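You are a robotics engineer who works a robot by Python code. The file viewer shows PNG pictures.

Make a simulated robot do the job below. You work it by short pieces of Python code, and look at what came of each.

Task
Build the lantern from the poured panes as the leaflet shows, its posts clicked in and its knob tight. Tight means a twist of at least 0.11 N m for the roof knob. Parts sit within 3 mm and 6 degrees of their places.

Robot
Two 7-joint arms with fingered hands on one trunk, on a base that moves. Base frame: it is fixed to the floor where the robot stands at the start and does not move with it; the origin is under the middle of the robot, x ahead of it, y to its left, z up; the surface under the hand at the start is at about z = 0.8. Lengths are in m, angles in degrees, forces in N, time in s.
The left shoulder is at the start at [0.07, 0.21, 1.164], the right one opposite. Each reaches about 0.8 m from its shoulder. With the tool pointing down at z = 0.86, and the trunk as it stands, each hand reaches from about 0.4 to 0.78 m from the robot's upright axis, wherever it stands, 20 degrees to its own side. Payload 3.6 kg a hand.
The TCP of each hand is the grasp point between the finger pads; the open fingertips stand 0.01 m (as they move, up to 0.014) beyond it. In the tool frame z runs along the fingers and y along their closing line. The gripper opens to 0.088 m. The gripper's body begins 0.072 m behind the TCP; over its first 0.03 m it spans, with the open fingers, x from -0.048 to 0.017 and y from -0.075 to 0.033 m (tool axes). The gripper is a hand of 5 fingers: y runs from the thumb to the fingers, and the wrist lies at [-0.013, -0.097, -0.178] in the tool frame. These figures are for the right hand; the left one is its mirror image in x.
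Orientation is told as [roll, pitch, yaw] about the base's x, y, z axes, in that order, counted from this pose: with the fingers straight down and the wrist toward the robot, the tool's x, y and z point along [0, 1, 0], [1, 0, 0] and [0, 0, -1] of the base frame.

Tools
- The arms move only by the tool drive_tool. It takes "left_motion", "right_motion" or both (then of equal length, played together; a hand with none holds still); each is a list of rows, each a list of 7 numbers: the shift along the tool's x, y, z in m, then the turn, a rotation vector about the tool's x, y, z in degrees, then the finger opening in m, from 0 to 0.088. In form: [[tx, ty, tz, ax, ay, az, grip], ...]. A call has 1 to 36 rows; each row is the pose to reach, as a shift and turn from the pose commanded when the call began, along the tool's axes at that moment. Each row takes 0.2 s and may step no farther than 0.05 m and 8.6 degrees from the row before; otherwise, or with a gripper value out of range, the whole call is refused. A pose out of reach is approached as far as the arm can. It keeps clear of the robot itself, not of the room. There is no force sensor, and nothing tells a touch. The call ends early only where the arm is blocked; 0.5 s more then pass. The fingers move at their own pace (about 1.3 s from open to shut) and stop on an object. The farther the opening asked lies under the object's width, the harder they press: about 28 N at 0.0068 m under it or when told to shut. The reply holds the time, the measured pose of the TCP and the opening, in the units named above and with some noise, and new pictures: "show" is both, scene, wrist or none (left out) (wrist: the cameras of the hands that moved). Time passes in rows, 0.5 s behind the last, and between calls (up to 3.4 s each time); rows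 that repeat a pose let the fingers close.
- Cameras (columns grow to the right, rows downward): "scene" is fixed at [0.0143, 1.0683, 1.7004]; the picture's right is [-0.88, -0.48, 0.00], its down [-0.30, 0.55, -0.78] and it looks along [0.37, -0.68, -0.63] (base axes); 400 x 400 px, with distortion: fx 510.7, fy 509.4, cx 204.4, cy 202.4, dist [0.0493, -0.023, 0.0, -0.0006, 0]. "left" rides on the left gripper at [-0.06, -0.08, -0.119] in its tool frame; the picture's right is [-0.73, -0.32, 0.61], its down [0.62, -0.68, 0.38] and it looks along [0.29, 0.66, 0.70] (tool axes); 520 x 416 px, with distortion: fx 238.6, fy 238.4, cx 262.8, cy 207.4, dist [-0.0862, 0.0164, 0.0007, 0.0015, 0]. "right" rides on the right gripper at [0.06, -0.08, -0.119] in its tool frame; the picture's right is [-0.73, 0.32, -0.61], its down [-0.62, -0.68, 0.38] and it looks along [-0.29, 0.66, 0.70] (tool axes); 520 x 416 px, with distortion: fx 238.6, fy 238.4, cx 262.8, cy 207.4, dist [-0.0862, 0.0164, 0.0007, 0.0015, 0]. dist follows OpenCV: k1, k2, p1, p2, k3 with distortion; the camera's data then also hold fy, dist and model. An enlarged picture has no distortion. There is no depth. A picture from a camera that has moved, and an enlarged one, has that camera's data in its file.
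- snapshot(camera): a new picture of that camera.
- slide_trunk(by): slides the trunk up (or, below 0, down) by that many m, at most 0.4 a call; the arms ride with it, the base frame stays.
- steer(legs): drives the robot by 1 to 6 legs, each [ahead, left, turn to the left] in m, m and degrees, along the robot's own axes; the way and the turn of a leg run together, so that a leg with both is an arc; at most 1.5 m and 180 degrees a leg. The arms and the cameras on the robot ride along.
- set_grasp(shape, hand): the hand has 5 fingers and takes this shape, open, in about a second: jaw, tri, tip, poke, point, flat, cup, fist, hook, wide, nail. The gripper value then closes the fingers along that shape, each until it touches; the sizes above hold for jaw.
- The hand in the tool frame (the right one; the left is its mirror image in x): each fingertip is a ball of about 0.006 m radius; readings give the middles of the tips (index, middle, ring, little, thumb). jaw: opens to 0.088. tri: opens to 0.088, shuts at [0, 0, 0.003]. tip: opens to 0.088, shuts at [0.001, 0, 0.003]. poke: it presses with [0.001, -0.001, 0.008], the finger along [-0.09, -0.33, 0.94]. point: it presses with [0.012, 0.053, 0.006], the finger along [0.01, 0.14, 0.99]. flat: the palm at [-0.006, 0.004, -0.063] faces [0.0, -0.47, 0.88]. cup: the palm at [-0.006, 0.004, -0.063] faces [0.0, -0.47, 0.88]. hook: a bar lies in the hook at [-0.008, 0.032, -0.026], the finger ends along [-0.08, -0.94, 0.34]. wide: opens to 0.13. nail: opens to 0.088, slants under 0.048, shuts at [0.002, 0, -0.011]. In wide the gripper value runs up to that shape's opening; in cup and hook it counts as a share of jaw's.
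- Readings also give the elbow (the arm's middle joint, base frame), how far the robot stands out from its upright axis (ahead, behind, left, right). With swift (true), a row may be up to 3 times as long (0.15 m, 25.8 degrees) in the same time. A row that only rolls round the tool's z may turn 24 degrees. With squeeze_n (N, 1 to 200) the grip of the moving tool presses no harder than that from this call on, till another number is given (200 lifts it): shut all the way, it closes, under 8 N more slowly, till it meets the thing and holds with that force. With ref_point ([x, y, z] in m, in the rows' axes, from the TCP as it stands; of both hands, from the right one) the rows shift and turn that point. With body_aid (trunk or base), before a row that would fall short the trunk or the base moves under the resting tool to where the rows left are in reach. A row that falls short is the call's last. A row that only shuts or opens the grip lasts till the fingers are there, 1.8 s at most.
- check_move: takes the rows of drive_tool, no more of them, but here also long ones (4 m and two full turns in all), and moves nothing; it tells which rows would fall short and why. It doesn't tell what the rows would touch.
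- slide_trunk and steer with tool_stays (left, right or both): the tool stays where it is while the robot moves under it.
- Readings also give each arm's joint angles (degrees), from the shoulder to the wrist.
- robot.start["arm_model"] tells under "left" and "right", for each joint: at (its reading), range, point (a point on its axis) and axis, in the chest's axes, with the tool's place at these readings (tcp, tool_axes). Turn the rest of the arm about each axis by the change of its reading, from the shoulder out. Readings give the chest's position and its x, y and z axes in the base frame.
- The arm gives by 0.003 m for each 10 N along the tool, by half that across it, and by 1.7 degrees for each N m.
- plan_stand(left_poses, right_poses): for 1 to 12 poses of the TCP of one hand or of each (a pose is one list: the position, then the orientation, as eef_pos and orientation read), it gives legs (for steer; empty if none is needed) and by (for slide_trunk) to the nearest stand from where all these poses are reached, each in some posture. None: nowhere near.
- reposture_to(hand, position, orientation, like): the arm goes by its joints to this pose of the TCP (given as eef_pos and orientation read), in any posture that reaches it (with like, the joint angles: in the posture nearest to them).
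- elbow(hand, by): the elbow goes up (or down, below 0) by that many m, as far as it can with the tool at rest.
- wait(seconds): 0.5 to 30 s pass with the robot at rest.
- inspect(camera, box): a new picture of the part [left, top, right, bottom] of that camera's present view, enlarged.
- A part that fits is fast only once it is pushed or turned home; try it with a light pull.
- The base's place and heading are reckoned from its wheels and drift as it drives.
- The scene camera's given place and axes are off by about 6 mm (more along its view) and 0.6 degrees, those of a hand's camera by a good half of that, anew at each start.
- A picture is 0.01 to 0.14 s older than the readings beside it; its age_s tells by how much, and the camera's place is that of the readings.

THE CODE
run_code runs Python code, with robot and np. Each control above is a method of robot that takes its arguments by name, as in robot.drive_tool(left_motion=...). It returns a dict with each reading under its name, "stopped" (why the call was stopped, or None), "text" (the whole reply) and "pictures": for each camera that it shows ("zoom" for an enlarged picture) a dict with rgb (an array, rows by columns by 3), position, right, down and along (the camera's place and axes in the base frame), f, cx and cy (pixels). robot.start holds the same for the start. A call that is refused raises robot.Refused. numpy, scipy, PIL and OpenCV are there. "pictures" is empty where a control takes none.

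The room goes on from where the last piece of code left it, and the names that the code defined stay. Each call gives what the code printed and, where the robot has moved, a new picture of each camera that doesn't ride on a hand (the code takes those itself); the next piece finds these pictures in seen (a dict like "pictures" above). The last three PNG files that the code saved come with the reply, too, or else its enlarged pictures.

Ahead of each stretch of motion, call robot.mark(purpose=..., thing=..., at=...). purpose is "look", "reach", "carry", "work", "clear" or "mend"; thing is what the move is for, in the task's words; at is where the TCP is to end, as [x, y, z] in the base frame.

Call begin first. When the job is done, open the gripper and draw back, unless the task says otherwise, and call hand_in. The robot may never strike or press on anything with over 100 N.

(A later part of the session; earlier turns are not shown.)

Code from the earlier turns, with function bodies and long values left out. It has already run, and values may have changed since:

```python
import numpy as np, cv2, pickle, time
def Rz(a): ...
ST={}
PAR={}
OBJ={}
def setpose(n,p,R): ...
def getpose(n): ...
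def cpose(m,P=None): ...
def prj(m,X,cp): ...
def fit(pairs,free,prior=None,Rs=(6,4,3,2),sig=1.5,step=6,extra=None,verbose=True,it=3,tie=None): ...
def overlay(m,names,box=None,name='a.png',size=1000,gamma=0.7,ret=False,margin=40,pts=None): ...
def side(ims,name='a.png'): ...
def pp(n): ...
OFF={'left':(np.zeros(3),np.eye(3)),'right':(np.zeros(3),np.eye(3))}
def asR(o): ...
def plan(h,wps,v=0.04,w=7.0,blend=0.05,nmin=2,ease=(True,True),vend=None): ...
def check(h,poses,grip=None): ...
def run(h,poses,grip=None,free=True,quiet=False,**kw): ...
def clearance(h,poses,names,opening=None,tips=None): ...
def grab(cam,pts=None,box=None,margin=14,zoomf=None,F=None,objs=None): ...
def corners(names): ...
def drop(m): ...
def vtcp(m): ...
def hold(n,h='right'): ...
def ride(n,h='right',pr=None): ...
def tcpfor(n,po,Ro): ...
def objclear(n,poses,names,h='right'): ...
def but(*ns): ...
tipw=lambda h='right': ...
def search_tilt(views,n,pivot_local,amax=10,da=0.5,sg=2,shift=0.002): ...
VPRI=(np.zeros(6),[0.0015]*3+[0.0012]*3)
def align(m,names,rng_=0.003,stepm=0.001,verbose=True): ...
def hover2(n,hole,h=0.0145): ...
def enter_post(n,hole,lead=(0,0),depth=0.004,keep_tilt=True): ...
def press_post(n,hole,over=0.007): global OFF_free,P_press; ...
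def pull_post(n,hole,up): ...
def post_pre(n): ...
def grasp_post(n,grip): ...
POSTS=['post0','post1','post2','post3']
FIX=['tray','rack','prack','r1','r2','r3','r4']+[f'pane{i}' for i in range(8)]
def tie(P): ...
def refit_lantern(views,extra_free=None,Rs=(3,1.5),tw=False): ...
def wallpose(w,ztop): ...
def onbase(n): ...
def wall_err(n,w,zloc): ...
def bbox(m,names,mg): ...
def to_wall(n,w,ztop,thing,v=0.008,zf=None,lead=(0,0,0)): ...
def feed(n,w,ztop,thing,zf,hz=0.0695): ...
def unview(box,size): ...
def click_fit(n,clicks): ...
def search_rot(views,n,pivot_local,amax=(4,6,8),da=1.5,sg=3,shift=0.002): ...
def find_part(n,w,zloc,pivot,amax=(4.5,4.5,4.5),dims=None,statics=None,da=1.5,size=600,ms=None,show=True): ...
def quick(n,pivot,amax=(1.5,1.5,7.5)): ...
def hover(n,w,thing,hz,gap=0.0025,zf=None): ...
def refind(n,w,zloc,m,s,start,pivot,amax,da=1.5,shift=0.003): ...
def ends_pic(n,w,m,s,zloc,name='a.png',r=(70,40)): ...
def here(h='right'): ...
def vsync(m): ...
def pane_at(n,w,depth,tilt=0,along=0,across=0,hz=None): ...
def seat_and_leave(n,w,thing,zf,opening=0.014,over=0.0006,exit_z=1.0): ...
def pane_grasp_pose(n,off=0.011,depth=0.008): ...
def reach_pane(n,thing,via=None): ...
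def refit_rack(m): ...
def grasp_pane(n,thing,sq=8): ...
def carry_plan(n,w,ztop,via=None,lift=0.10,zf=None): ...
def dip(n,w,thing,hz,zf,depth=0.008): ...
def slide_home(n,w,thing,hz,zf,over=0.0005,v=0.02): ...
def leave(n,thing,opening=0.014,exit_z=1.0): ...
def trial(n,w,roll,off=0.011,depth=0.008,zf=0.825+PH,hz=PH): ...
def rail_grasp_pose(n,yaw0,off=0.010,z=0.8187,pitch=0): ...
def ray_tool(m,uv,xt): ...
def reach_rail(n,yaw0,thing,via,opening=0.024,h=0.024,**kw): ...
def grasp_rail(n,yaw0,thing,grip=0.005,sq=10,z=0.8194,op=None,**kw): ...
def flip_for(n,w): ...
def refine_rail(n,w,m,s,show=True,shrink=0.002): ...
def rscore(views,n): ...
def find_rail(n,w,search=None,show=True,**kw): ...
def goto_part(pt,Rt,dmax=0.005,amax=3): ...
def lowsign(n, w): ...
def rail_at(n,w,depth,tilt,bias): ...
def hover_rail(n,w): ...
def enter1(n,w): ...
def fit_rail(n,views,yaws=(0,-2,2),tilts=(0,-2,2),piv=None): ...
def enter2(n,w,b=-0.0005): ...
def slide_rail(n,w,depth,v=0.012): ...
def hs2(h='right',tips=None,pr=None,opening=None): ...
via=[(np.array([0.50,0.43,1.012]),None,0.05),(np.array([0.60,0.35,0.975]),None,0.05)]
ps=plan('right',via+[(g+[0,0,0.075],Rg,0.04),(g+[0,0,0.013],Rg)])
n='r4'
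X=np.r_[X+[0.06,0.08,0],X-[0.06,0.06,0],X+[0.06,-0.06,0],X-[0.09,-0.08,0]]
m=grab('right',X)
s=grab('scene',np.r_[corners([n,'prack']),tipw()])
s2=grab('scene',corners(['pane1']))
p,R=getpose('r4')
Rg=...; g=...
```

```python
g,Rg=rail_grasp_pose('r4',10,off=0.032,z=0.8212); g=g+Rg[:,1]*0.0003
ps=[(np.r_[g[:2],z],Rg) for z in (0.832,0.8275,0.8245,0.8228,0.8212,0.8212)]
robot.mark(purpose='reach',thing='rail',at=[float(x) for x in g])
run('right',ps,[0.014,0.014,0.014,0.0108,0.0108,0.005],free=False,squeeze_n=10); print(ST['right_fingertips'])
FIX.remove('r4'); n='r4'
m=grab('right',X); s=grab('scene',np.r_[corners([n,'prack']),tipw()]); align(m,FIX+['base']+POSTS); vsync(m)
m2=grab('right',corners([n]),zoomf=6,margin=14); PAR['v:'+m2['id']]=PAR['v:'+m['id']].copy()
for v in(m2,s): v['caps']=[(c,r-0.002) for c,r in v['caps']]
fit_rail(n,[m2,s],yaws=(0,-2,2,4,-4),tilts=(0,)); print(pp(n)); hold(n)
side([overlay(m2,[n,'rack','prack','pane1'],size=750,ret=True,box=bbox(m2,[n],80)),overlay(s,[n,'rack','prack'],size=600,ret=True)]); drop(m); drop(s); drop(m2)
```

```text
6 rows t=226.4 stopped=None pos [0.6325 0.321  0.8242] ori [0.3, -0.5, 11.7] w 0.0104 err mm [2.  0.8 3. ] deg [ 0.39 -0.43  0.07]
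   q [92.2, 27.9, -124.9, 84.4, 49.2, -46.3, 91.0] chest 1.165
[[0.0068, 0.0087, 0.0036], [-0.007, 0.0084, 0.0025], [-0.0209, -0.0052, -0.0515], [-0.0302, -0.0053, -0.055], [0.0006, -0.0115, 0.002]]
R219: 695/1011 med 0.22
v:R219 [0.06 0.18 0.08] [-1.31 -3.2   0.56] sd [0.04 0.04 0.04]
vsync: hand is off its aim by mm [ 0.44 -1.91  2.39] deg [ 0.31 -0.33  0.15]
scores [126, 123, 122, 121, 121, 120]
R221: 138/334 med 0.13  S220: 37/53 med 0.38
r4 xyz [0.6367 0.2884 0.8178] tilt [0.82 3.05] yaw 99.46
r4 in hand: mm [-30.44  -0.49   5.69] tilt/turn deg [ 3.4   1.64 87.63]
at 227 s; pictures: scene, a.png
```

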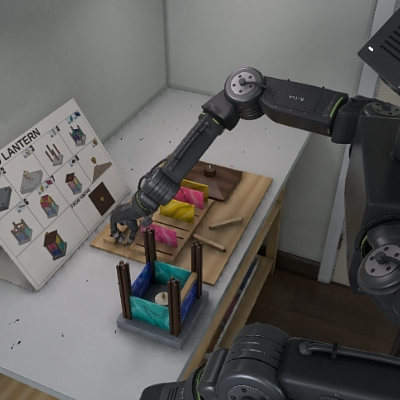

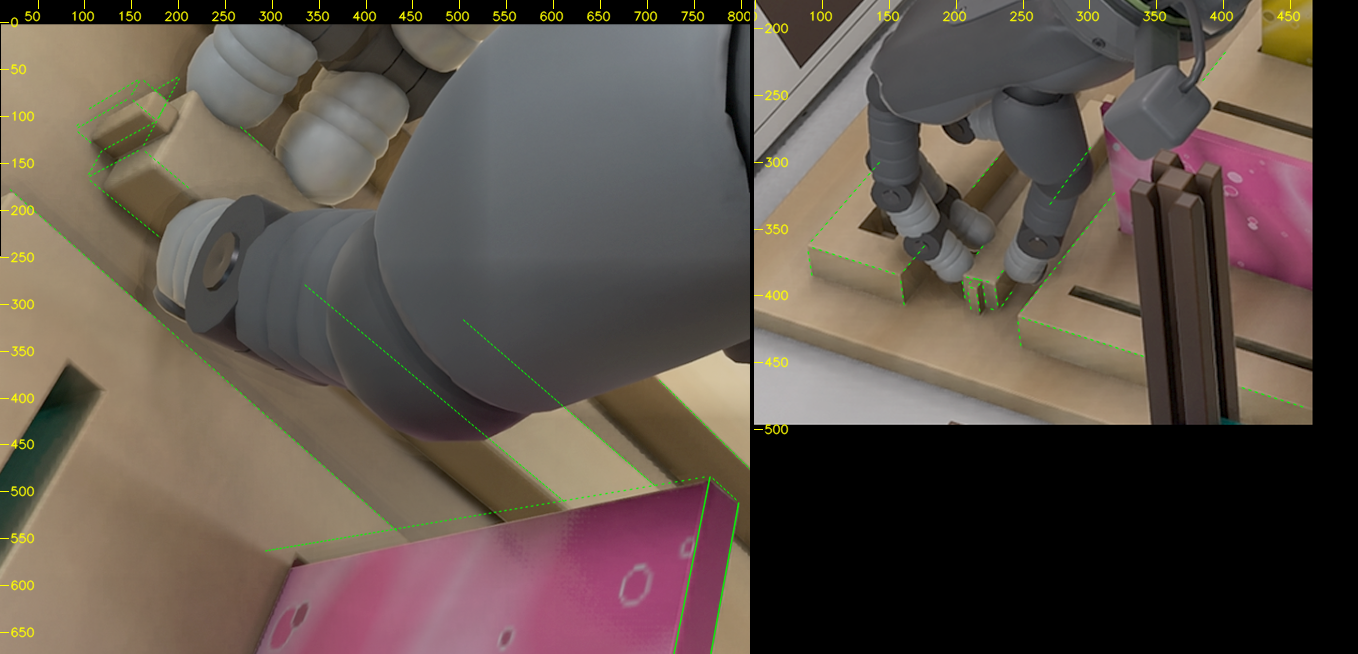

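```python
k='v:'+m['id']; PAR[k]=np.zeros(6); PAR[k][3:]=[-0.001,-0.0008,0.0003]
st=[o for o in FIX if o!='pane1']+['base']+POSTS
fit([(m,o) for o in st],{k:range(6)},{k:VPRI},Rs=(8,5,3,2)); print(np.round(PAR[k]*1000,2)); vsync(m)
PAR['v:'+m2['id']]=PAR[k].copy()
setpose('r4',np.array([0.6371,0.2889,0.8197]),Rz(101.64))
fit([(m2,n),(s,n)],{'o:'+n:[0,1,5]},Rs=(10,7,4,2)); print(pp(n))
fit([(m2,n),(s,n)],{'o:'+n:range(6)},Rs=(3,2)); print(pp(n)); hold(n)
side([overlay(m2,[n,'rack','prack','pane1'],size=650,ret=True,box=bbox(m2,[n],80)),overlay(m,but(),size=750,ret=True)]); drop(m); drop(s); drop(m2)
```

```text
R219: 501/556 med 0.09
[ 0.08 -0.3   0.94 -1.2  -0.6  -0.06]
vsync: hand is off its aim by mm [ 0.12  2.59 -0.62] deg [-0.05 -0.2  -0.03]
R221: 76/288 med 1.08  S220: 26/48 med 0.33
r4 xyz [0.6367 0.2895 0.8197] tilt [0. 0.] yaw 100.68
R221: 78/287 med 0.94  S220: 28/49 med 0.33
r4 xyz [0.6362 0.2895 0.8203] tilt [-0.55 -0.84] yaw 100.18
r4 in hand: mm [-31.82  -1.42   2.54] tilt/turn deg [-0.79  0.55 88.42]
at 227 s; pictures: a.png
```

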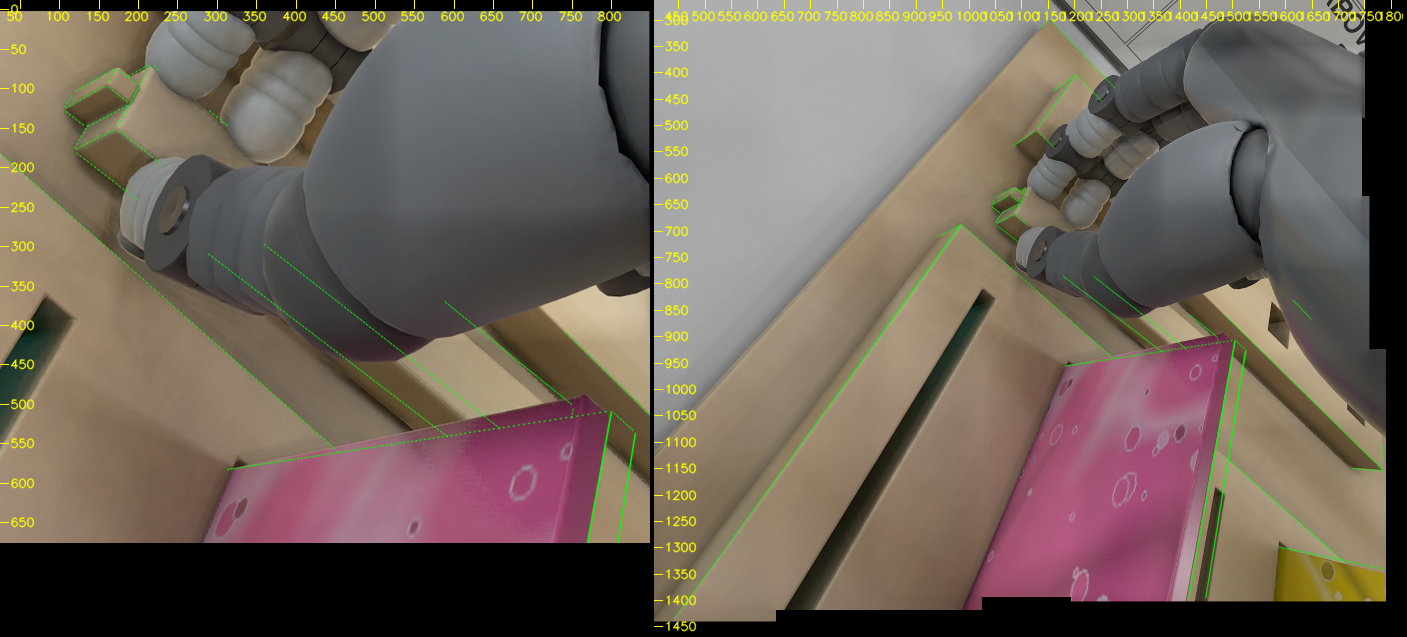

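```python
p,R=getpose('r4'); print('tips (readings) in rail frame',np.round((np.array([here()[0]+here()[1]@np.array(t) for t in np.array(ST['right_fingertips'])[[0,1,4]]])-p)@R*1000,1))
s3=grab('scene',tipw()[[0,1,4]],margin=8)
def circ(m,c,r):
    cp=cpose(m); d=c-cp[0]; d/=np.linalg.norm(d); a=np.cross(d,[0,0,1]); a/=np.linalg.norm(a); b=np.cross(d,a)
    return prj(m,np.array([c+r*(a*np.cos(t)+b*np.sin(t)) for t in np.linspace(0,2*np.pi,16,endpoint=False)]),cp)
T=np.array([here()[0]+here()[1]@np.array(t) for t in np.array(ST['right_fingertips'])[[0,1,4]]])
side([overlay(m2,['r4'],size=700,ret=True,box=(90,0,460,350),pts=np.concatenate([circ(m2,c,0.006) for c in T])),overlay(s3,['r4','rack','prack'],size=700,ret=True,pts=np.concatenate([circ(s3,c,0.006) for c in T]))]); drop(m2); drop(s3)
```

```text
tips (readings) in rail frame [[38.9 -9.1 -0.5]
 [25.1 -9.1  0.4]
 [32.1 11.   1.1]]
at 227 s; pictures: a.png
```

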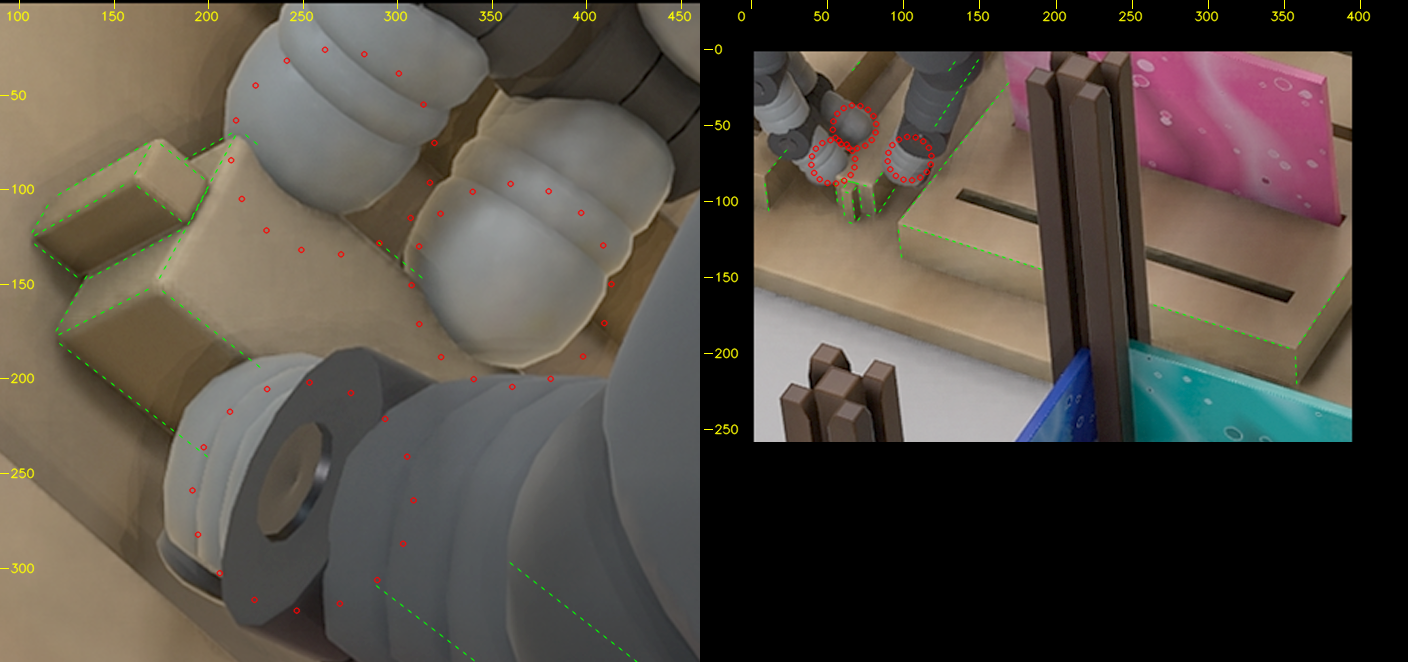

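```python
setpose('r4',np.array([0.6366,0.2893,0.8197]),Rz(100.7)); hold('r4')
po,Ro=getpose('prack'); c=po+Ro@[0,0.046,0]; c[2]=0.8332
pt,Rt=tcpfor('r4',c,Rz(96.5)); p0,Rh=here()
ps=plan('right',[(p0+[0,0,0.024],Rh,0.008),(np.r_[pt[:2],p0[2]+0.026],Rt,0.008),(pt+[0,0,0.005],Rt)],v=0.010)
print(check('right',ps)[:30],clearance('right',ps,but('r4')),'|',objclear('r4',ps[3:],but()))
robot.mark(purpose='carry',thing='rail',at=[float(x) for x in pt])
run('right',ps,free=False); ride('r4'); print(ST['right_fingertips'])
st=[o for o in FIX if o!='pane1']+['base']+POSTS
def look_rail(n,st,**kw):
    X=corners([n]); X=np.r_[X+[0.06,0.08,-0.01],X-[0.06,0.06,0.01],X+[0.06,-0.06,-0.01],X-[0.09,-0.08,0.01]]
    m=grab('right',X); s=grab('scene',np.r_[corners([n]),tipw()]); align(m,st,0.003); vsync(m); 
    if n not in FIX: ride(n)
    m2=grab('right',corners([n]),zoomf=6,margin=14); PAR['v:'+m2['id']]=PAR['v:'+m['id']].copy()
    for v in(m2,s): v['caps']=[(c,r-0.002) for c,r in v['caps']]
    print(search_rot([m2,s],n,[0,0,-0.005],(3,3,4.5),1.5,sg=4))
    fit_rail(n,[m2,s],**kw); print(pp(n)); hold(n)
    side([overlay(m2,[n]+st,size=750,ret=True,box=bbox(m2,[n],80)),overlay(s,[n]+st,size=600,ret=True)]); drop(m); drop(s); drop(m2); return m2,s
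m2,s=look_rail('r4',st)
```

```text
r4 in hand: mm [-32.07  -1.07   3.18] tilt/turn deg [ 0.33  0.56 88.94]
every row is in reach
right fi prack 3.2mm@row0/s41, rack 3.5mm@row0/s16, pane1 6.0mm@row0/s4, tray 6.2mm@row0/s29, post2 26.8mm@row2/s99 | prack 5.5mm@row7, rack 17.7mm@row0, tray 18.8mm@row7, pane1 30.1mm@row0, pane4 54.5mm@row0
11 rows t=229.2 stopped=None pos [0.6704 0.3223 0.8401] ori [0.3, -0.3, 7.6] w 0.0048 err mm [ 1.4 -0.1 -1.4] deg [0.12 0.29 0.04]
   q [92.1, 25.0, -123.2, 74.5, 57.1, -45.9, 84.5] chest 1.165
[[0.0068, 0.0087, 0.0036], [-0.007, 0.0078, 0.0034], [-0.0207, -0.0061, -0.0464], [-0.0296, -0.0065, -0.0522], [-0.0001, -0.0092, 0.0028]]
R223: 704/709 med 0.11
v:R223 [-0.09 -0.02  0.03] [-0.15 -0.93 -1.56] sd [0.03 0.04 0.09]
vsync: hand is off its aim by mm [ 0.23 -0.37 -2.19] deg [-0.08  0.24  0.03]
(array([-0.002,  0.   , -0.002]), np.float64(-3.0), np.float64(1.5), np.float64(-1.5))
scores [104, 102, 101, 95, 90, 89]
R225: 96/648 med 0.17  S224: 42/91 med 0.59
r4 xyz [0.6689 0.2903 0.8357] tilt [-3.67 -4.66] yaw 93.57
r4 in hand: mm [-31.43  -4.57   3.46] tilt/turn deg [-6.37  0.2  85.9 ]
at 229 s; pictures: scene, a.png
```

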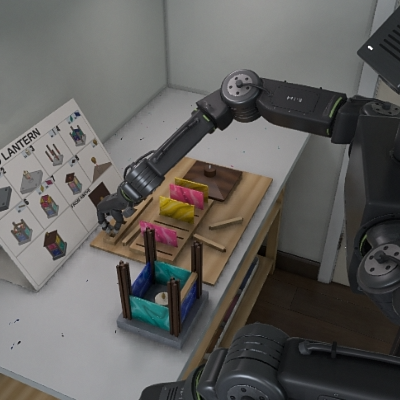

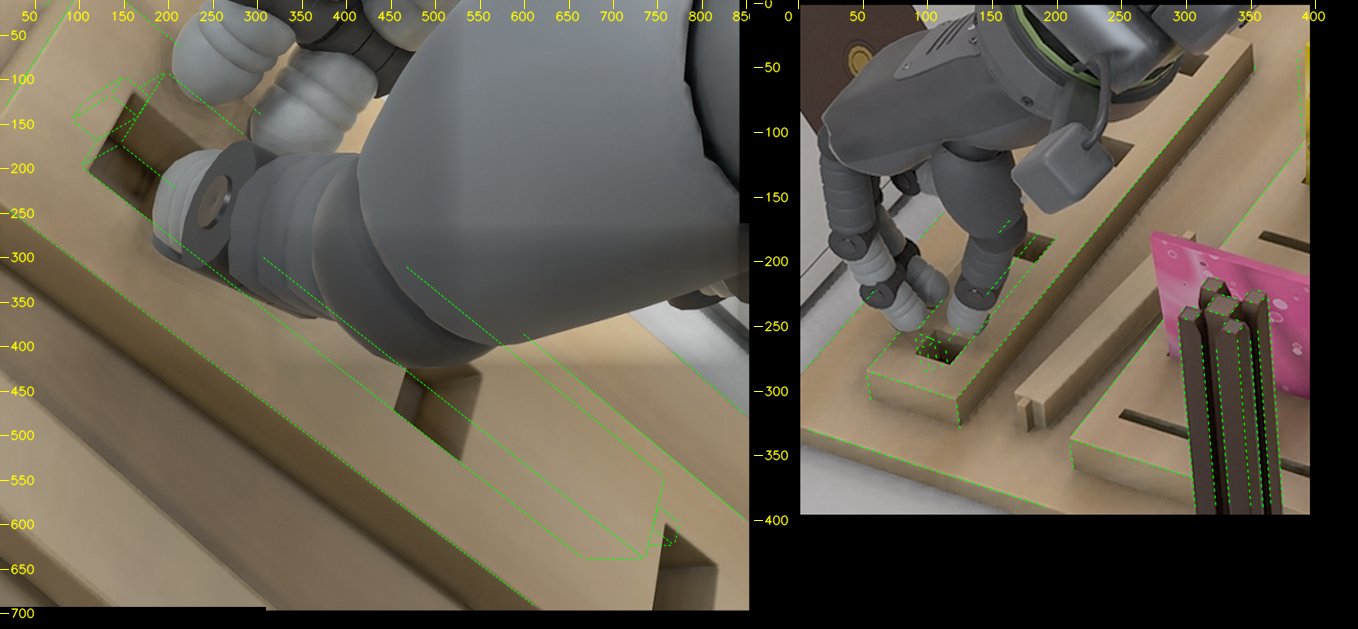

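```python
FIX.append('r4'); n='r4'; st=[o for o in FIX if o not in('pane1','r4')]+['base']+POSTS
setpose(n,np.array([0.6366,0.2893,0.8197]),Rz(101))
X=corners([n,'pane1']); X=np.r_[X,corners([n])+[0.06,0.08,-0.01],corners([n])-[0.09,-0.08,0.01]]
m=grab('right',X); s=grab('scene',corners([n,'pane1'])); align(m,st,0.003)
print(search_tilt([m,s],'pane1',[0,0,-0.062],6,0.5,sg=1,shift=0.001)); fit([(m,'pane1'),(s,'pane1')],{'o:pane1':[0,1,2,3,5]},Rs=(6,4,2)); print(pp('pane1'))
best=[]
for dx in np.arange(-0.006,0.0061,0.003):
    for dy in (-0.003,0,0.003):
        for yaw in (97,101,105,109):
            setpose(n,np.array([0.6366+dx,0.2893+dy,0.8197]),Rz(yaw)); fit([(m,n),(s,n)],{'o:'+n:[0,1,5]},Rs=(8,4,2),verbose=False,it=2); best.append((rscore([m,s],n),PAR['o:'+n].copy()))
best.sort(key=lambda a:-a[0]); PAR['o:'+n]=best[0][1]; print([int(b[0]) for b in best[:6]],pp(n))
def gaps(xs=(0.0,0.01,0.017,0.024,0.031,0.038)):
    p,R=getpose('r4')
    for o in ['rack','prack']:
        po,Ro=getpose(o); d=PAR[OBJ[o][1]]; sg=1 if o=='rack' else -1
        a=(po+Ro@[sg*d[0],-d[1],0]-p)@R; b=(po+Ro@[sg*d[0],d[1],0]-p)@R
        print(o,[float(round(1000*np.interp(x,[a[0],b[0]],[a[1],b[1]]),1)) for x in xs],'ends at',round(b[0]*1000,1))
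gaps()
side([overlay(m,[n,'pane1','rack','prack'],size=750,ret=True,box=bbox(m,[n],120)),overlay(s,[n,'pane1','rack','prack'],size=600,ret=True)]); drop(m); drop(s)
```

```text
R226: 484/488 med 0.10
v:R226 [ 0.02 -0.05  0.07] [-0.14 -0.92 -1.62] sd [0.03 0.04 0.1 ]
(array([ 0.001, -0.001, -0.001]), np.float64(-3.0), np.float64(-1.0))
R226: 45/45 med 0.14  S227: 116/121 med 0.29
pane1 xyz [0.5514 0.2943 0.8781] tilt [-6.38 -1.  ] yaw 5.69
[101, 93, 87, 85, 82, 80] r4 xyz [0.6332 0.2873 0.8197] tilt [0. 0.] yaw 96.38
rack [20.8, 20.7, 20.6, 20.5, 20.4, 20.3] ends at 58.1
prack [-22.3, -22.4, -22.5, -22.6, -22.7, -22.8] ends at 55.6
at 229 s; pictures: a.png
```

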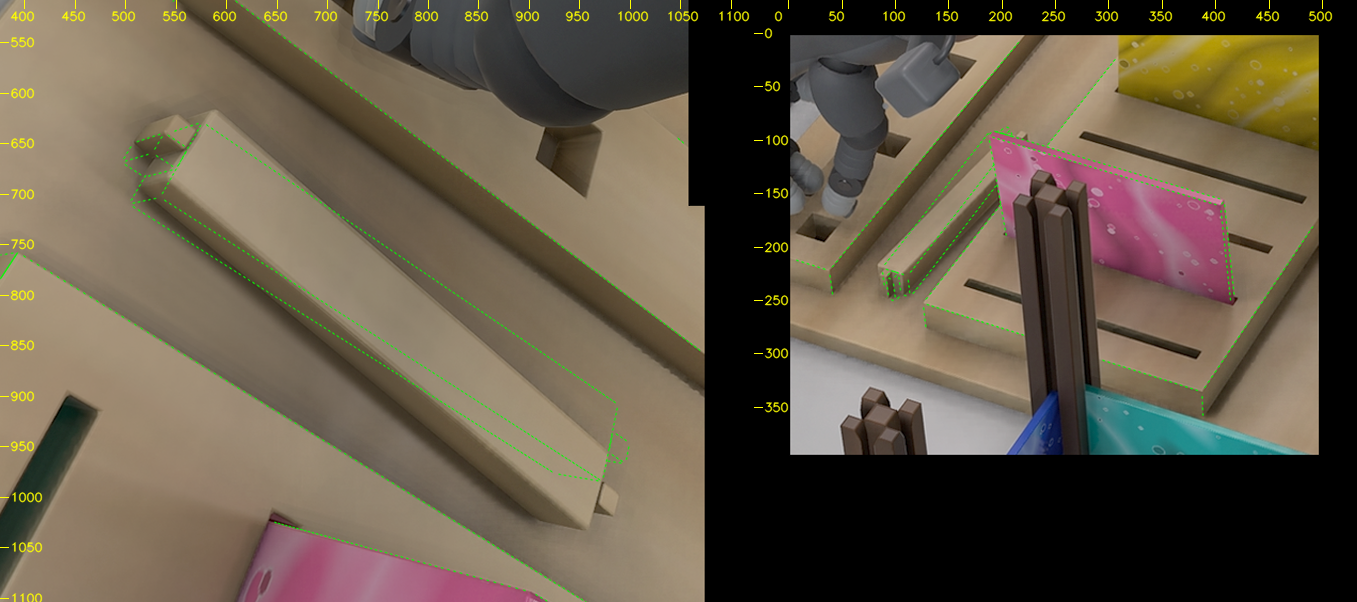

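```python
best=[]
for dx in np.arange(-0.006,0.0031,0.002):
    for dy in (-0.002,0.001):
        for yaw in (85,88,91,93):
            setpose(n,np.array([0.633+dx,0.2885+dy,0.8197]),Rz(yaw)); fit([(m,n),(s,n)],{'o:'+n:[0,1,5]},Rs=(8,4,2),verbose=False,it=2); best.append((rscore([m,s],n),PAR['o:'+n].copy()))
best.sort(key=lambda a:-a[0]); PAR['o:'+n]=best[0][1]; print([int(b[0]) for b in best[:6]],pp(n)); gaps((-0.04,-0.02,0,0.01,0.017,0.024,0.031,0.038))
p,R=getpose(n); print('pane1 far top corner in rail frame',np.round((corners(['pane1'])-p)@R*1000,1)[[3,7]])
side([overlay(m,[n,'pane1','rack','prack'],size=750,ret=True,box=bbox(m,[n],120)),overlay(s,[n,'pane1','rack','prack'],size=600,ret=True)]); drop(m); drop(s)
```

```text
[510, 509, 408, 391, 259, 232] r4 xyz [0.631  0.2871 0.8197] tilt [0. 0.] yaw 90.15
rack [14.9, 16.8, 18.7, 19.6, 20.3, 21.0, 21.6, 22.3] ends at 55.7
prack [-28.5, -26.6, -24.6, -23.7, -23.0, -22.4, -21.7, -21.0] ends at 57.9
pane1 far top corner in rail frame [[10.6 30.4 58.9]
 [13.7 30.7 58.5]]
at 229 s; pictures: a.png
```

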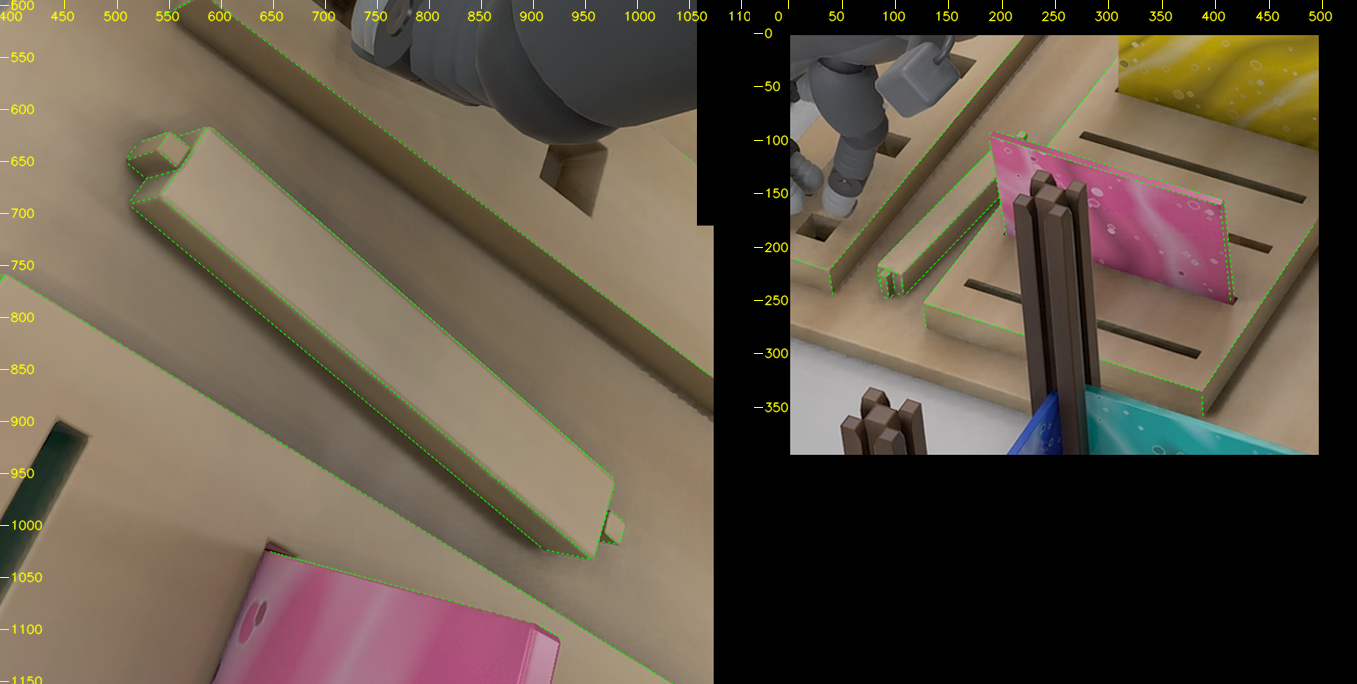

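```python
g,Rg=rail_grasp_pose('r4',0,off=0.032,z=0.8205); Rg=Rz(1.0)@Rg; g=g+Rg[:,1]*0.0003
p0,Rh=here()
ps=plan('right',[(0.5*(p0+g)*[1,1,0]+[0,0,0.841],None,0.01),(g+[0,0,0.0135],Rg)],v=0.015)
print(check('right',ps)[:25],clearance('right',ps,but(),0.014),'|',clearance('right',[(g,Rg)],but('r4'),0.014))
robot.mark(purpose='mend',thing='rail',at=[float(x) for x in g])
run('right',ps,0.014,free=False); print(ST['right_fingertips'])
X=corners([n]); X=np.r_[X+[0.06,0.08,-0.01],X-[0.06,0.06,0.01],X+[0.06,-0.06,-0.01],X-[0.09,-0.08,0.01]]
m=grab('right',X); align(m,st+['r4'],0.003); vsync(m)
p,R=getpose('r4'); T=np.array([here()[0]+here()[1]@np.array(t) for t in np.array(ST['right_fingertips'])[[0,1,4]]]); print(np.round((T-p)@R*1000,1))
overlay(m,but(),size=800,box=bbox(m,[n],120),pts=np.concatenate([circ(m,c,0.006) for c in T])); drop(m)
```

```text
every row is in reach
rig prack 4.5mm@row4/s29, rack 5.7mm@row6/s16, r4 5.8mm@row6/s29, pane1 8.3mm@row6/s5, tray 15.6mm@row6/s29 | prack -1.9mm@row0/s40, rack 1.4mm@row0/s15, tray 2.1mm@row0/s29, pane1 5.5mm@row0/s4, post2 25.1mm@row0/s99
7 rows t=230.8 stopped=None pos [0.6311 0.3188 0.8341] ori [0.2, 0.0, 1.0] w 0.0134 err mm [ 0.3 -0.3  0.1] deg [ 0.2   0.   -0.15]
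   q [93.0, 26.1, -123.6, 84.5, 52.1, -54.9, 98.3] chest 1.165
[[0.0065, 0.0135, 0.0037], [-0.0071, 0.0131, 0.0028], [-0.0207, -0.0061, -0.0464], [-0.0296, -0.0065, -0.0522], [0.0001, -0.0133, 0.0031]]
R228: 510/584 med 0.13
v:R228 [ 0.01 -0.09  0.06] [-0.46 -0.02 -0.04] sd [0.07 0.05 0.14]
vsync: hand is off its aim by mm [-0.52  0.05  0.54] deg [ 0.01  0.07 -0.09]
[[ 38.8 -12.8  11.1]
 [ 25.2 -12.6  12. ]
 [ 31.9  13.9  11.8]]
at 231 s; pictures: scene, a.png
```

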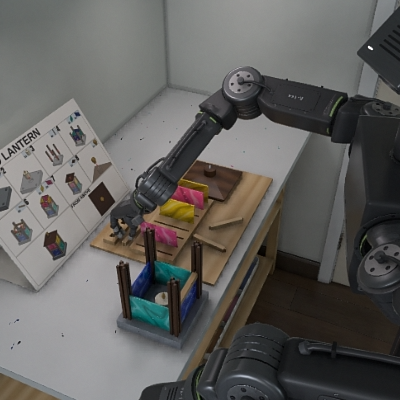

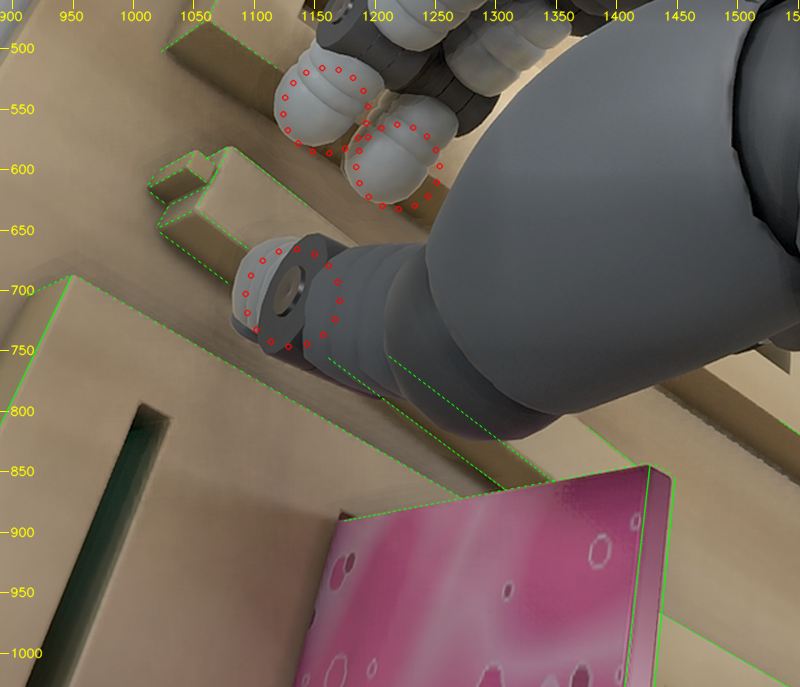

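```python
g,Rg=rail_grasp_pose('r4',0,off=0.032,z=0.8207); Rg=Rz(1.0)@Rg; g=g+Rg[:,1]*0.0003
ps=[(np.r_[g[:2],z],Rg) for z in (0.831,0.827,0.8235,0.8207)]
run('right',ps,0.014,free=False); print(ST['right_fingertips'])
OFF0=(OFF['right'][0].copy(),OFF['right'][1].copy())
m=grab('right',X); align(m,st,0.003); vsync(m); s=grab('scene',np.r_[corners([n]),tipw()])
fit([(m,n),(s,n)],{'o:'+n:[0,1,5]},Rs=(6,4,2)); print(pp(n))
p,R=getpose('r4'); T=np.array([here()[0]+here()[1]@np.array(t) for t in np.array(ST['right_fingertips'])[[0,1,4]]]); print(np.round((T-p)@R*1000,1))
side([overlay(m,but(),size=750,ret=True,box=bbox(m,[n],120),pts=np.concatenate([circ(m,c,0.006) for c in T])),overlay(s,[n,'rack','prack'],size=600,ret=True)]); drop(m); drop(s)
```

```text
4 rows t=232.2 stopped=None pos [0.6322 0.3192 0.8244] ori [0.2, -0.2, 0.9] w 0.0137 err mm [1.4 0.1 3.7] deg [ 0.2  -0.2  -0.25]
   q [91.3, 25.5, -123.6, 83.0, 50.6, -54.3, 99.0] chest 1.166
[[0.0065, 0.0135, 0.0037], [-0.0073, 0.0105, 0.0022], [-0.0207, -0.0061, -0.0464], [-0.0296, -0.0065, -0.0522], [0.0001, -0.0133, 0.0031]]
R229: 381/432 med 0.10
v:R229 [ 0.05 -0.06  0.1 ] [-0.25 -0.69 -0.29] sd [0.08 0.05 0.14]
vsync: hand is off its aim by mm [-0.18  0.28  2.52] deg [-0.04 -0.29 -0.2 ]
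R229: 93/152 med 0.40  S230: 32/38 med 0.42
r4 xyz [0.6303 0.2872 0.8197] tilt [0. 0.] yaw 90.73
[[ 38.8 -14.2  -0.1]
 [ 25.  -11.3   1.4]
 [ 32.3  12.6   0.4]]
at 232 s; pictures: scene, a.png
```

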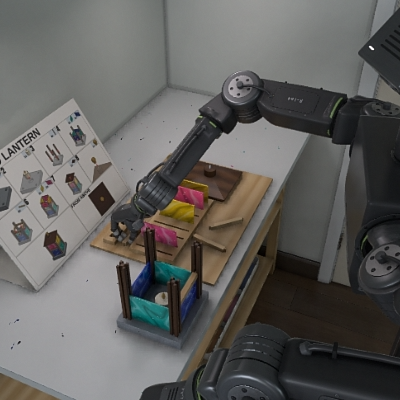

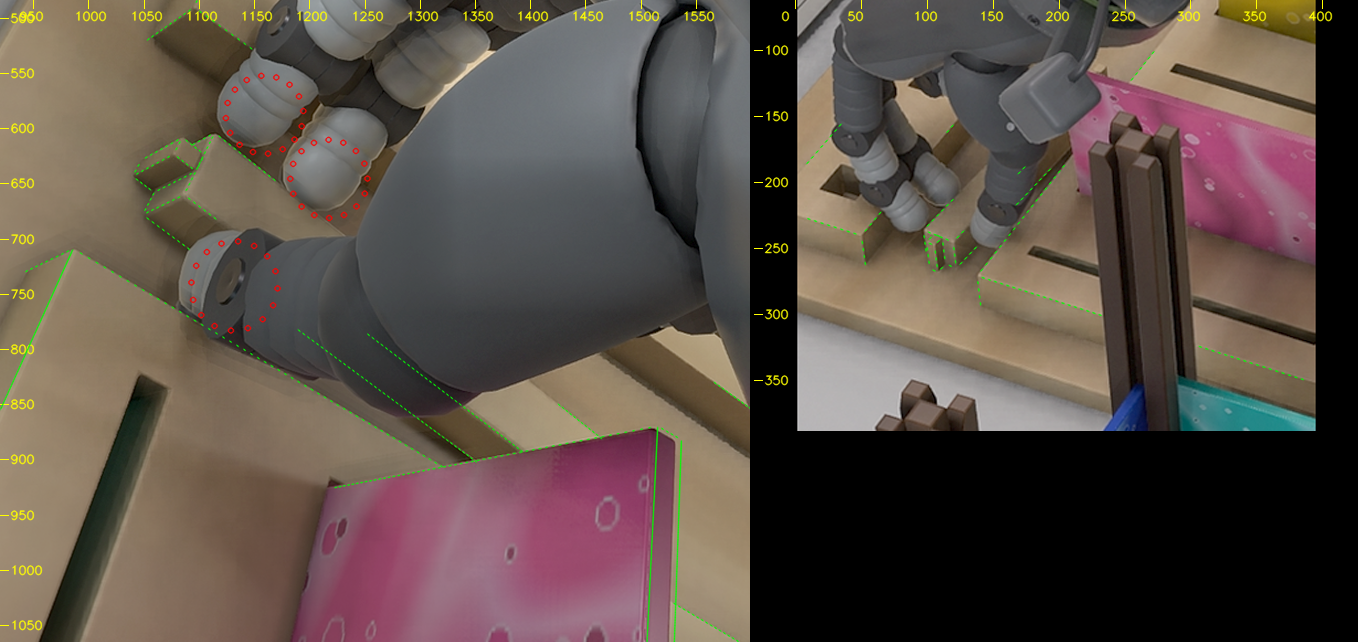

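```python
OFF['right']=OFF0 if isinstance(OFF['right'],tuple) else list(OFF0)
g2=np.r_[g[:2],0.8202]-Rg[:,1]*0.0012
run('right',[(g2,Rg)]*4,[0.0108,0.0108,0.0108,0.005],free=False,squeeze_n=8); print(ST['right_fingertips'])
def peek():
    global m,s
    m=grab('right',X); align(m,st,0.003); s=grab('scene',np.r_[corners([n]),tipw()])
    pv,Rv=vtcp(m); print('tcp by vision',np.round(pv,4),'aim',np.round(here()[0],4))
    fit_rail(n,[m,s],tilts=(0,)); print(pp(n))
    p,R=getpose('r4'); T=np.array([pv+Rv@np.array(t) for t in np.array(ST['right_fingertips'])[[0,1,4]]]); print(np.round((T-p)@R*1000,1))
    side([overlay(m,but(),size=750,ret=True,box=bbox(m,[n],120),pts=np.concatenate([circ(m,c,0.006) for c in T])),overlay(s,[n,'rack','prack'],size=600,ret=True)]); drop(m); drop(s)
peek()
```

```text
4 rows t=233.4 stopped=None pos [0.6316 0.3197 0.8227] ori [0.1, -0.3, 0.8] w 0.0135 err mm [2.  0.6 2.5] deg [ 0.11 -0.3  -0.35]
   q [91.2, 25.5, -123.6, 83.1, 50.4, -54.5, 99.3] chest 1.165
[[0.0076, 0.0108, 0.0032], [-0.0067, 0.0103, 0.0008], [-0.021, -0.0067, -0.0533], [-0.0296, -0.0064, -0.0567], [0.0004, -0.0101, 0.002]]
R231: 392/420 med 0.09
v:R231 [ 0.06 -0.    0.09] [-1.55 -1.33 -1.34] sd [0.08 0.05 0.14]
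tcp by vision [0.63   0.3194 0.8224] aim [0.6296 0.3191 0.8202]
scores [128, 125, 122, 121, 120, 120]
R231: 119/215 med 0.29  S232: 43/53 med 0.31
r4 xyz [0.6288 0.2871 0.8195] tilt [0.7  1.52] yaw 86.72
[[ 40.7  -9.6  -0.5]
 [ 26.5 -10.1   2.1]
 [ 32.   10.7   0.1]]
at 234 s; pictures: scene, a.png
```

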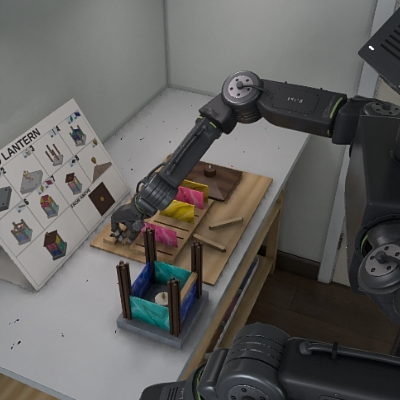

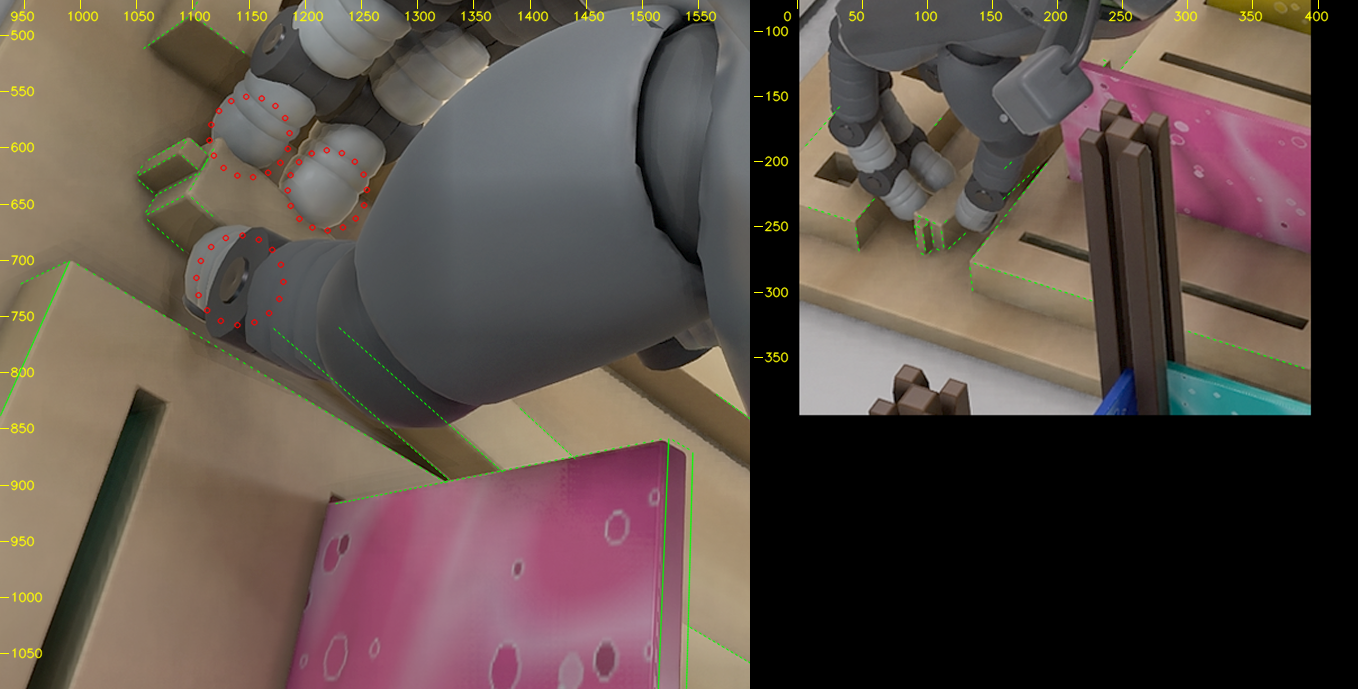

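```python
pv,Rv=vtcp(m); pa,Ra=here(); d=(pa-pv)*[1,1,0]
rel=(Rv.T@(getpose(n)[0]-pv),Rv.T@getpose(n)[1])
ps=plan('right',[(np.array([0.6297,0.323,0.8213])+d*0,Rz(0.5)@Ra,0.003),(np.array([0.6270,0.348,0.8213]),Rz(3)@Ra,0.008),(np.array([0.6205,0.365,0.8213]),Rz(5)@Ra)],v=0.008)
print(len(ps),check('right',ps)[:25],clearance('right',ps,but('r4')))
robot.mark(purpose='mend',thing='rail',at=[0.6205,0.365,0.8213])
run('right',ps,free=False); print(ST['right_fingertips'])
ph,Rh=here(); setpose(n,np.r_[(ph+Rh@rel[0])[:2],0.8197],Rz(np.degrees(np.arctan2(*(Rh@rel[1])[1::-1,0]))))
def find_flat(n,views,dxs=(-0.003,0,0.003),dys=(-0.003,0,0.003),yaws=(-4,0,4),z=0.8197):
    v0=PAR['o:'+n].copy(); best=[]
    for dx in dxs:
        for dy in dys:
            for yaw in yaws:
                setpose(n,np.array([v0[0]+dx,v0[1]+dy,z]),Rz(np.degrees(v0[5])+yaw)); fit([(v,n) for v in views],{'o:'+n:[0,1,5]},Rs=(8,4,2),verbose=False,it=2); best.append((rscore(views,n),PAR['o:'+n].copy()))
    best.sort(key=lambda a:-a[0]); PAR['o:'+n]=best[0][1]; print([int(b[0]) for b in best[:6]],pp(n))
X=corners([n]); X=np.r_[X+[0.06,0.08,-0.01],X-[0.06,0.09,0.01],X+[0.06,-0.09,-0.01],X-[0.09,-0.08,0.01]]
m=grab('right',X); align(m,st,0.003); s=grab('scene',np.r_[corners([n]),tipw()]); pv,Rv=vtcp(m); print('tcp by vision',np.round(pv,4),'aim',np.round(here()[0],4))
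find_flat(n,[m,s])
side([overlay(m,but(),size=750,ret=True,box=bbox(m,[n],120)),overlay(s,[n,'rack','prack','tray'],size=600,ret=True)]); drop(m); drop(s)
```

```text
10 every row is in reach
rig prack 2.2mm@row1/s27, tray 2.5mm@row0/s29, rack 3.2mm@row4/s15, pane1 6.3mm@row0/s4, post2 6.8mm@row9/s99
10 rows t=236.0 stopped=None pos [0.6211 0.3638 0.8219] ori [0.3, -0.2, 6.2] w 0.0136 err mm [ 0.6 -1.2  0.6] deg [ 0.32 -0.17  0.05]
   q [90.4, 19.9, -123.0, 79.7, 51.6, -52.7, 96.7] chest 1.166
[[0.0069, 0.0108, 0.0016], [-0.0067, 0.0103, 0.0008], [-0.0212, -0.0045, -0.0551], [-0.0308, -0.0048, -0.0592], [0.0004, -0.0101, 0.002]]
R233: 286/436 med 0.10
v:R233 [-0.   -0.02  0.  ] [-0.06 -0.1  -1.22] sd [0.03 0.07 0.12]
tcp by vision [0.6206 0.3642 0.8212] aim [0.6205 0.365  0.8213]
[101, 96, 91, 83, 81, 81] r4 xyz [0.6243 0.3322 0.8197] tilt [0. 0.] yaw 95.48
at 236 s; pictures: scene, a.png
```

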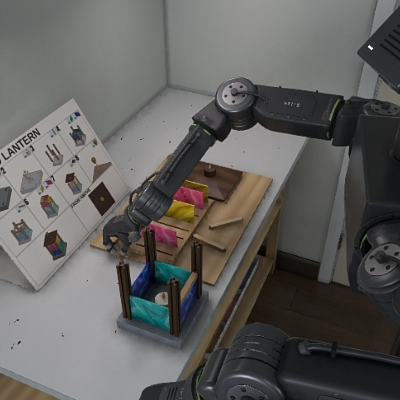

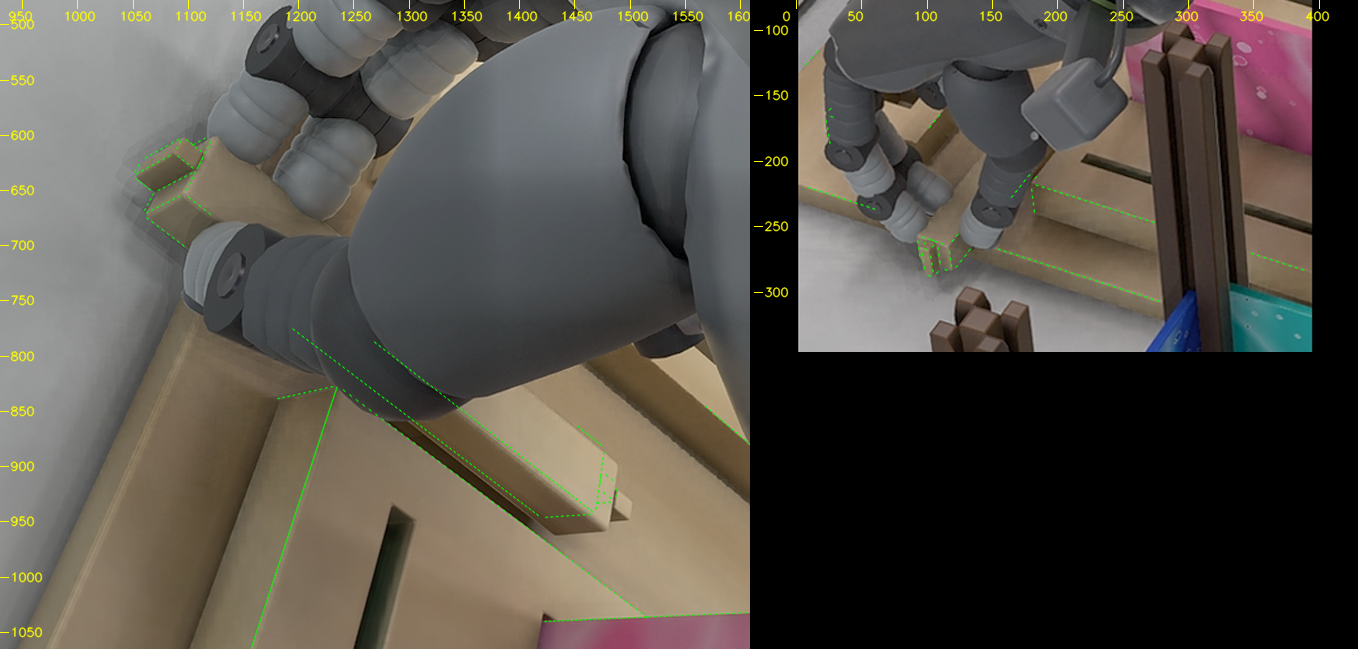

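```python
vsync(m); ph,Rh=here(); tgt=np.array([0.6217,0.3505,0.8225]); Rt=asR(3.0)
ps=[(ph,Rh)]+plan('right',[(tgt,Rt)],v=0.007)
print(clearance('right',ps,but('r4'),0.018))
run('right',ps,0.018,free=False); print(ST['right_fingertips'])
m=grab('right',X); align(m,st,0.003); vsync(m); s=grab('scene',np.r_[corners([n]),tipw()])
find_flat(n,[m,s],dxs=(-0.004,-0.002,0,0.002),dys=(-0.002,0,0.002),yaws=(-6,-3,0))
gaps((0.0,0.01,0.017))
for off in (0.015,0.017,0.019):
    g,Rg=rail_grasp_pose('r4',0,off=off,z=0.8194); print(off,np.round(g,4),clearance('right',[(g,Rg)],but('r4'),0.018))
side([overlay(m,but(),size=750,ret=True,box=bbox(m,[n],120)),overlay(s,[n,'rack','prack','tray'],size=600,ret=True)]); drop(m); drop(s)
```

```text
vsync: hand is off its aim by mm [ 0.12 -0.76 -0.13] deg [ 0.12 -0.22  0.12]
rack 0.3mm@row6/s16, prack 3.9mm@row6/s40, tray 4.5mm@row1/s16, post2 6.2mm@row0/s99, pane1 19.4mm@row6/s90
7 rows t=238.0 stopped=None pos [0.6228 0.3515 0.8225] ori [0.2, -0.2, 3.0] w 0.0173 err mm [1.1 1.  0. ] deg [ 0.21 -0.19  0.  ]
   q [90.5, 21.3, -122.8, 81.0, 51.5, -54.8, 98.8] chest 1.166
[[0.0063, 0.0134, 0.003], [-0.0073, 0.0155, 0.0026], [-0.0206, -0.0057, -0.0469], [-0.0299, -0.0059, -0.0524], [0.0002, -0.0168, 0.0032]]
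R235: 229/294 med 0.06
v:R235 [ 0. -0. -0.] [1.06 1.17 1.91] sd [0.05 0.12 0.22]
vsync: hand is off its aim by mm [2.95 2.79 1.56] deg [ 0.04  0.   -0.03]
[95, 92, 86, 83, 77, 75] r4 xyz [0.6268 0.3332 0.8197] tilt [0. 0.] yaw 92.69
rack [19.0, 19.5, 19.5] ends at 10.6
prack [-24.2, -23.7, -23.7] ends at 10.8
0.015 [0.6257 0.3481 0.8194] prack -1.9mm@row0/s40, rack -0.9mm@row0/s15, tray 1.4mm@row0/s16, post2 14.2mm@row0/s99, pane1 17.3mm@row0/s90
0.017 [0.6256 0.3501 0.8194] prack -2.0mm@row0/s40, rack 0.6mm@row0/s14, tray 1.4mm@row0/s16, post2 14.3mm@row0/s99, pane1 18.1mm@row0/s90
0.019 [0.6255 0.3521 0.8194] prack -2.0mm@row0/s40, tray 1.4mm@row0/s16, rack 2.3mm@row0/s14, post2 14.4mm@row0/s99, pane1 19.0mm@row0/s90
at 238 s; pictures: scene, a.png
```

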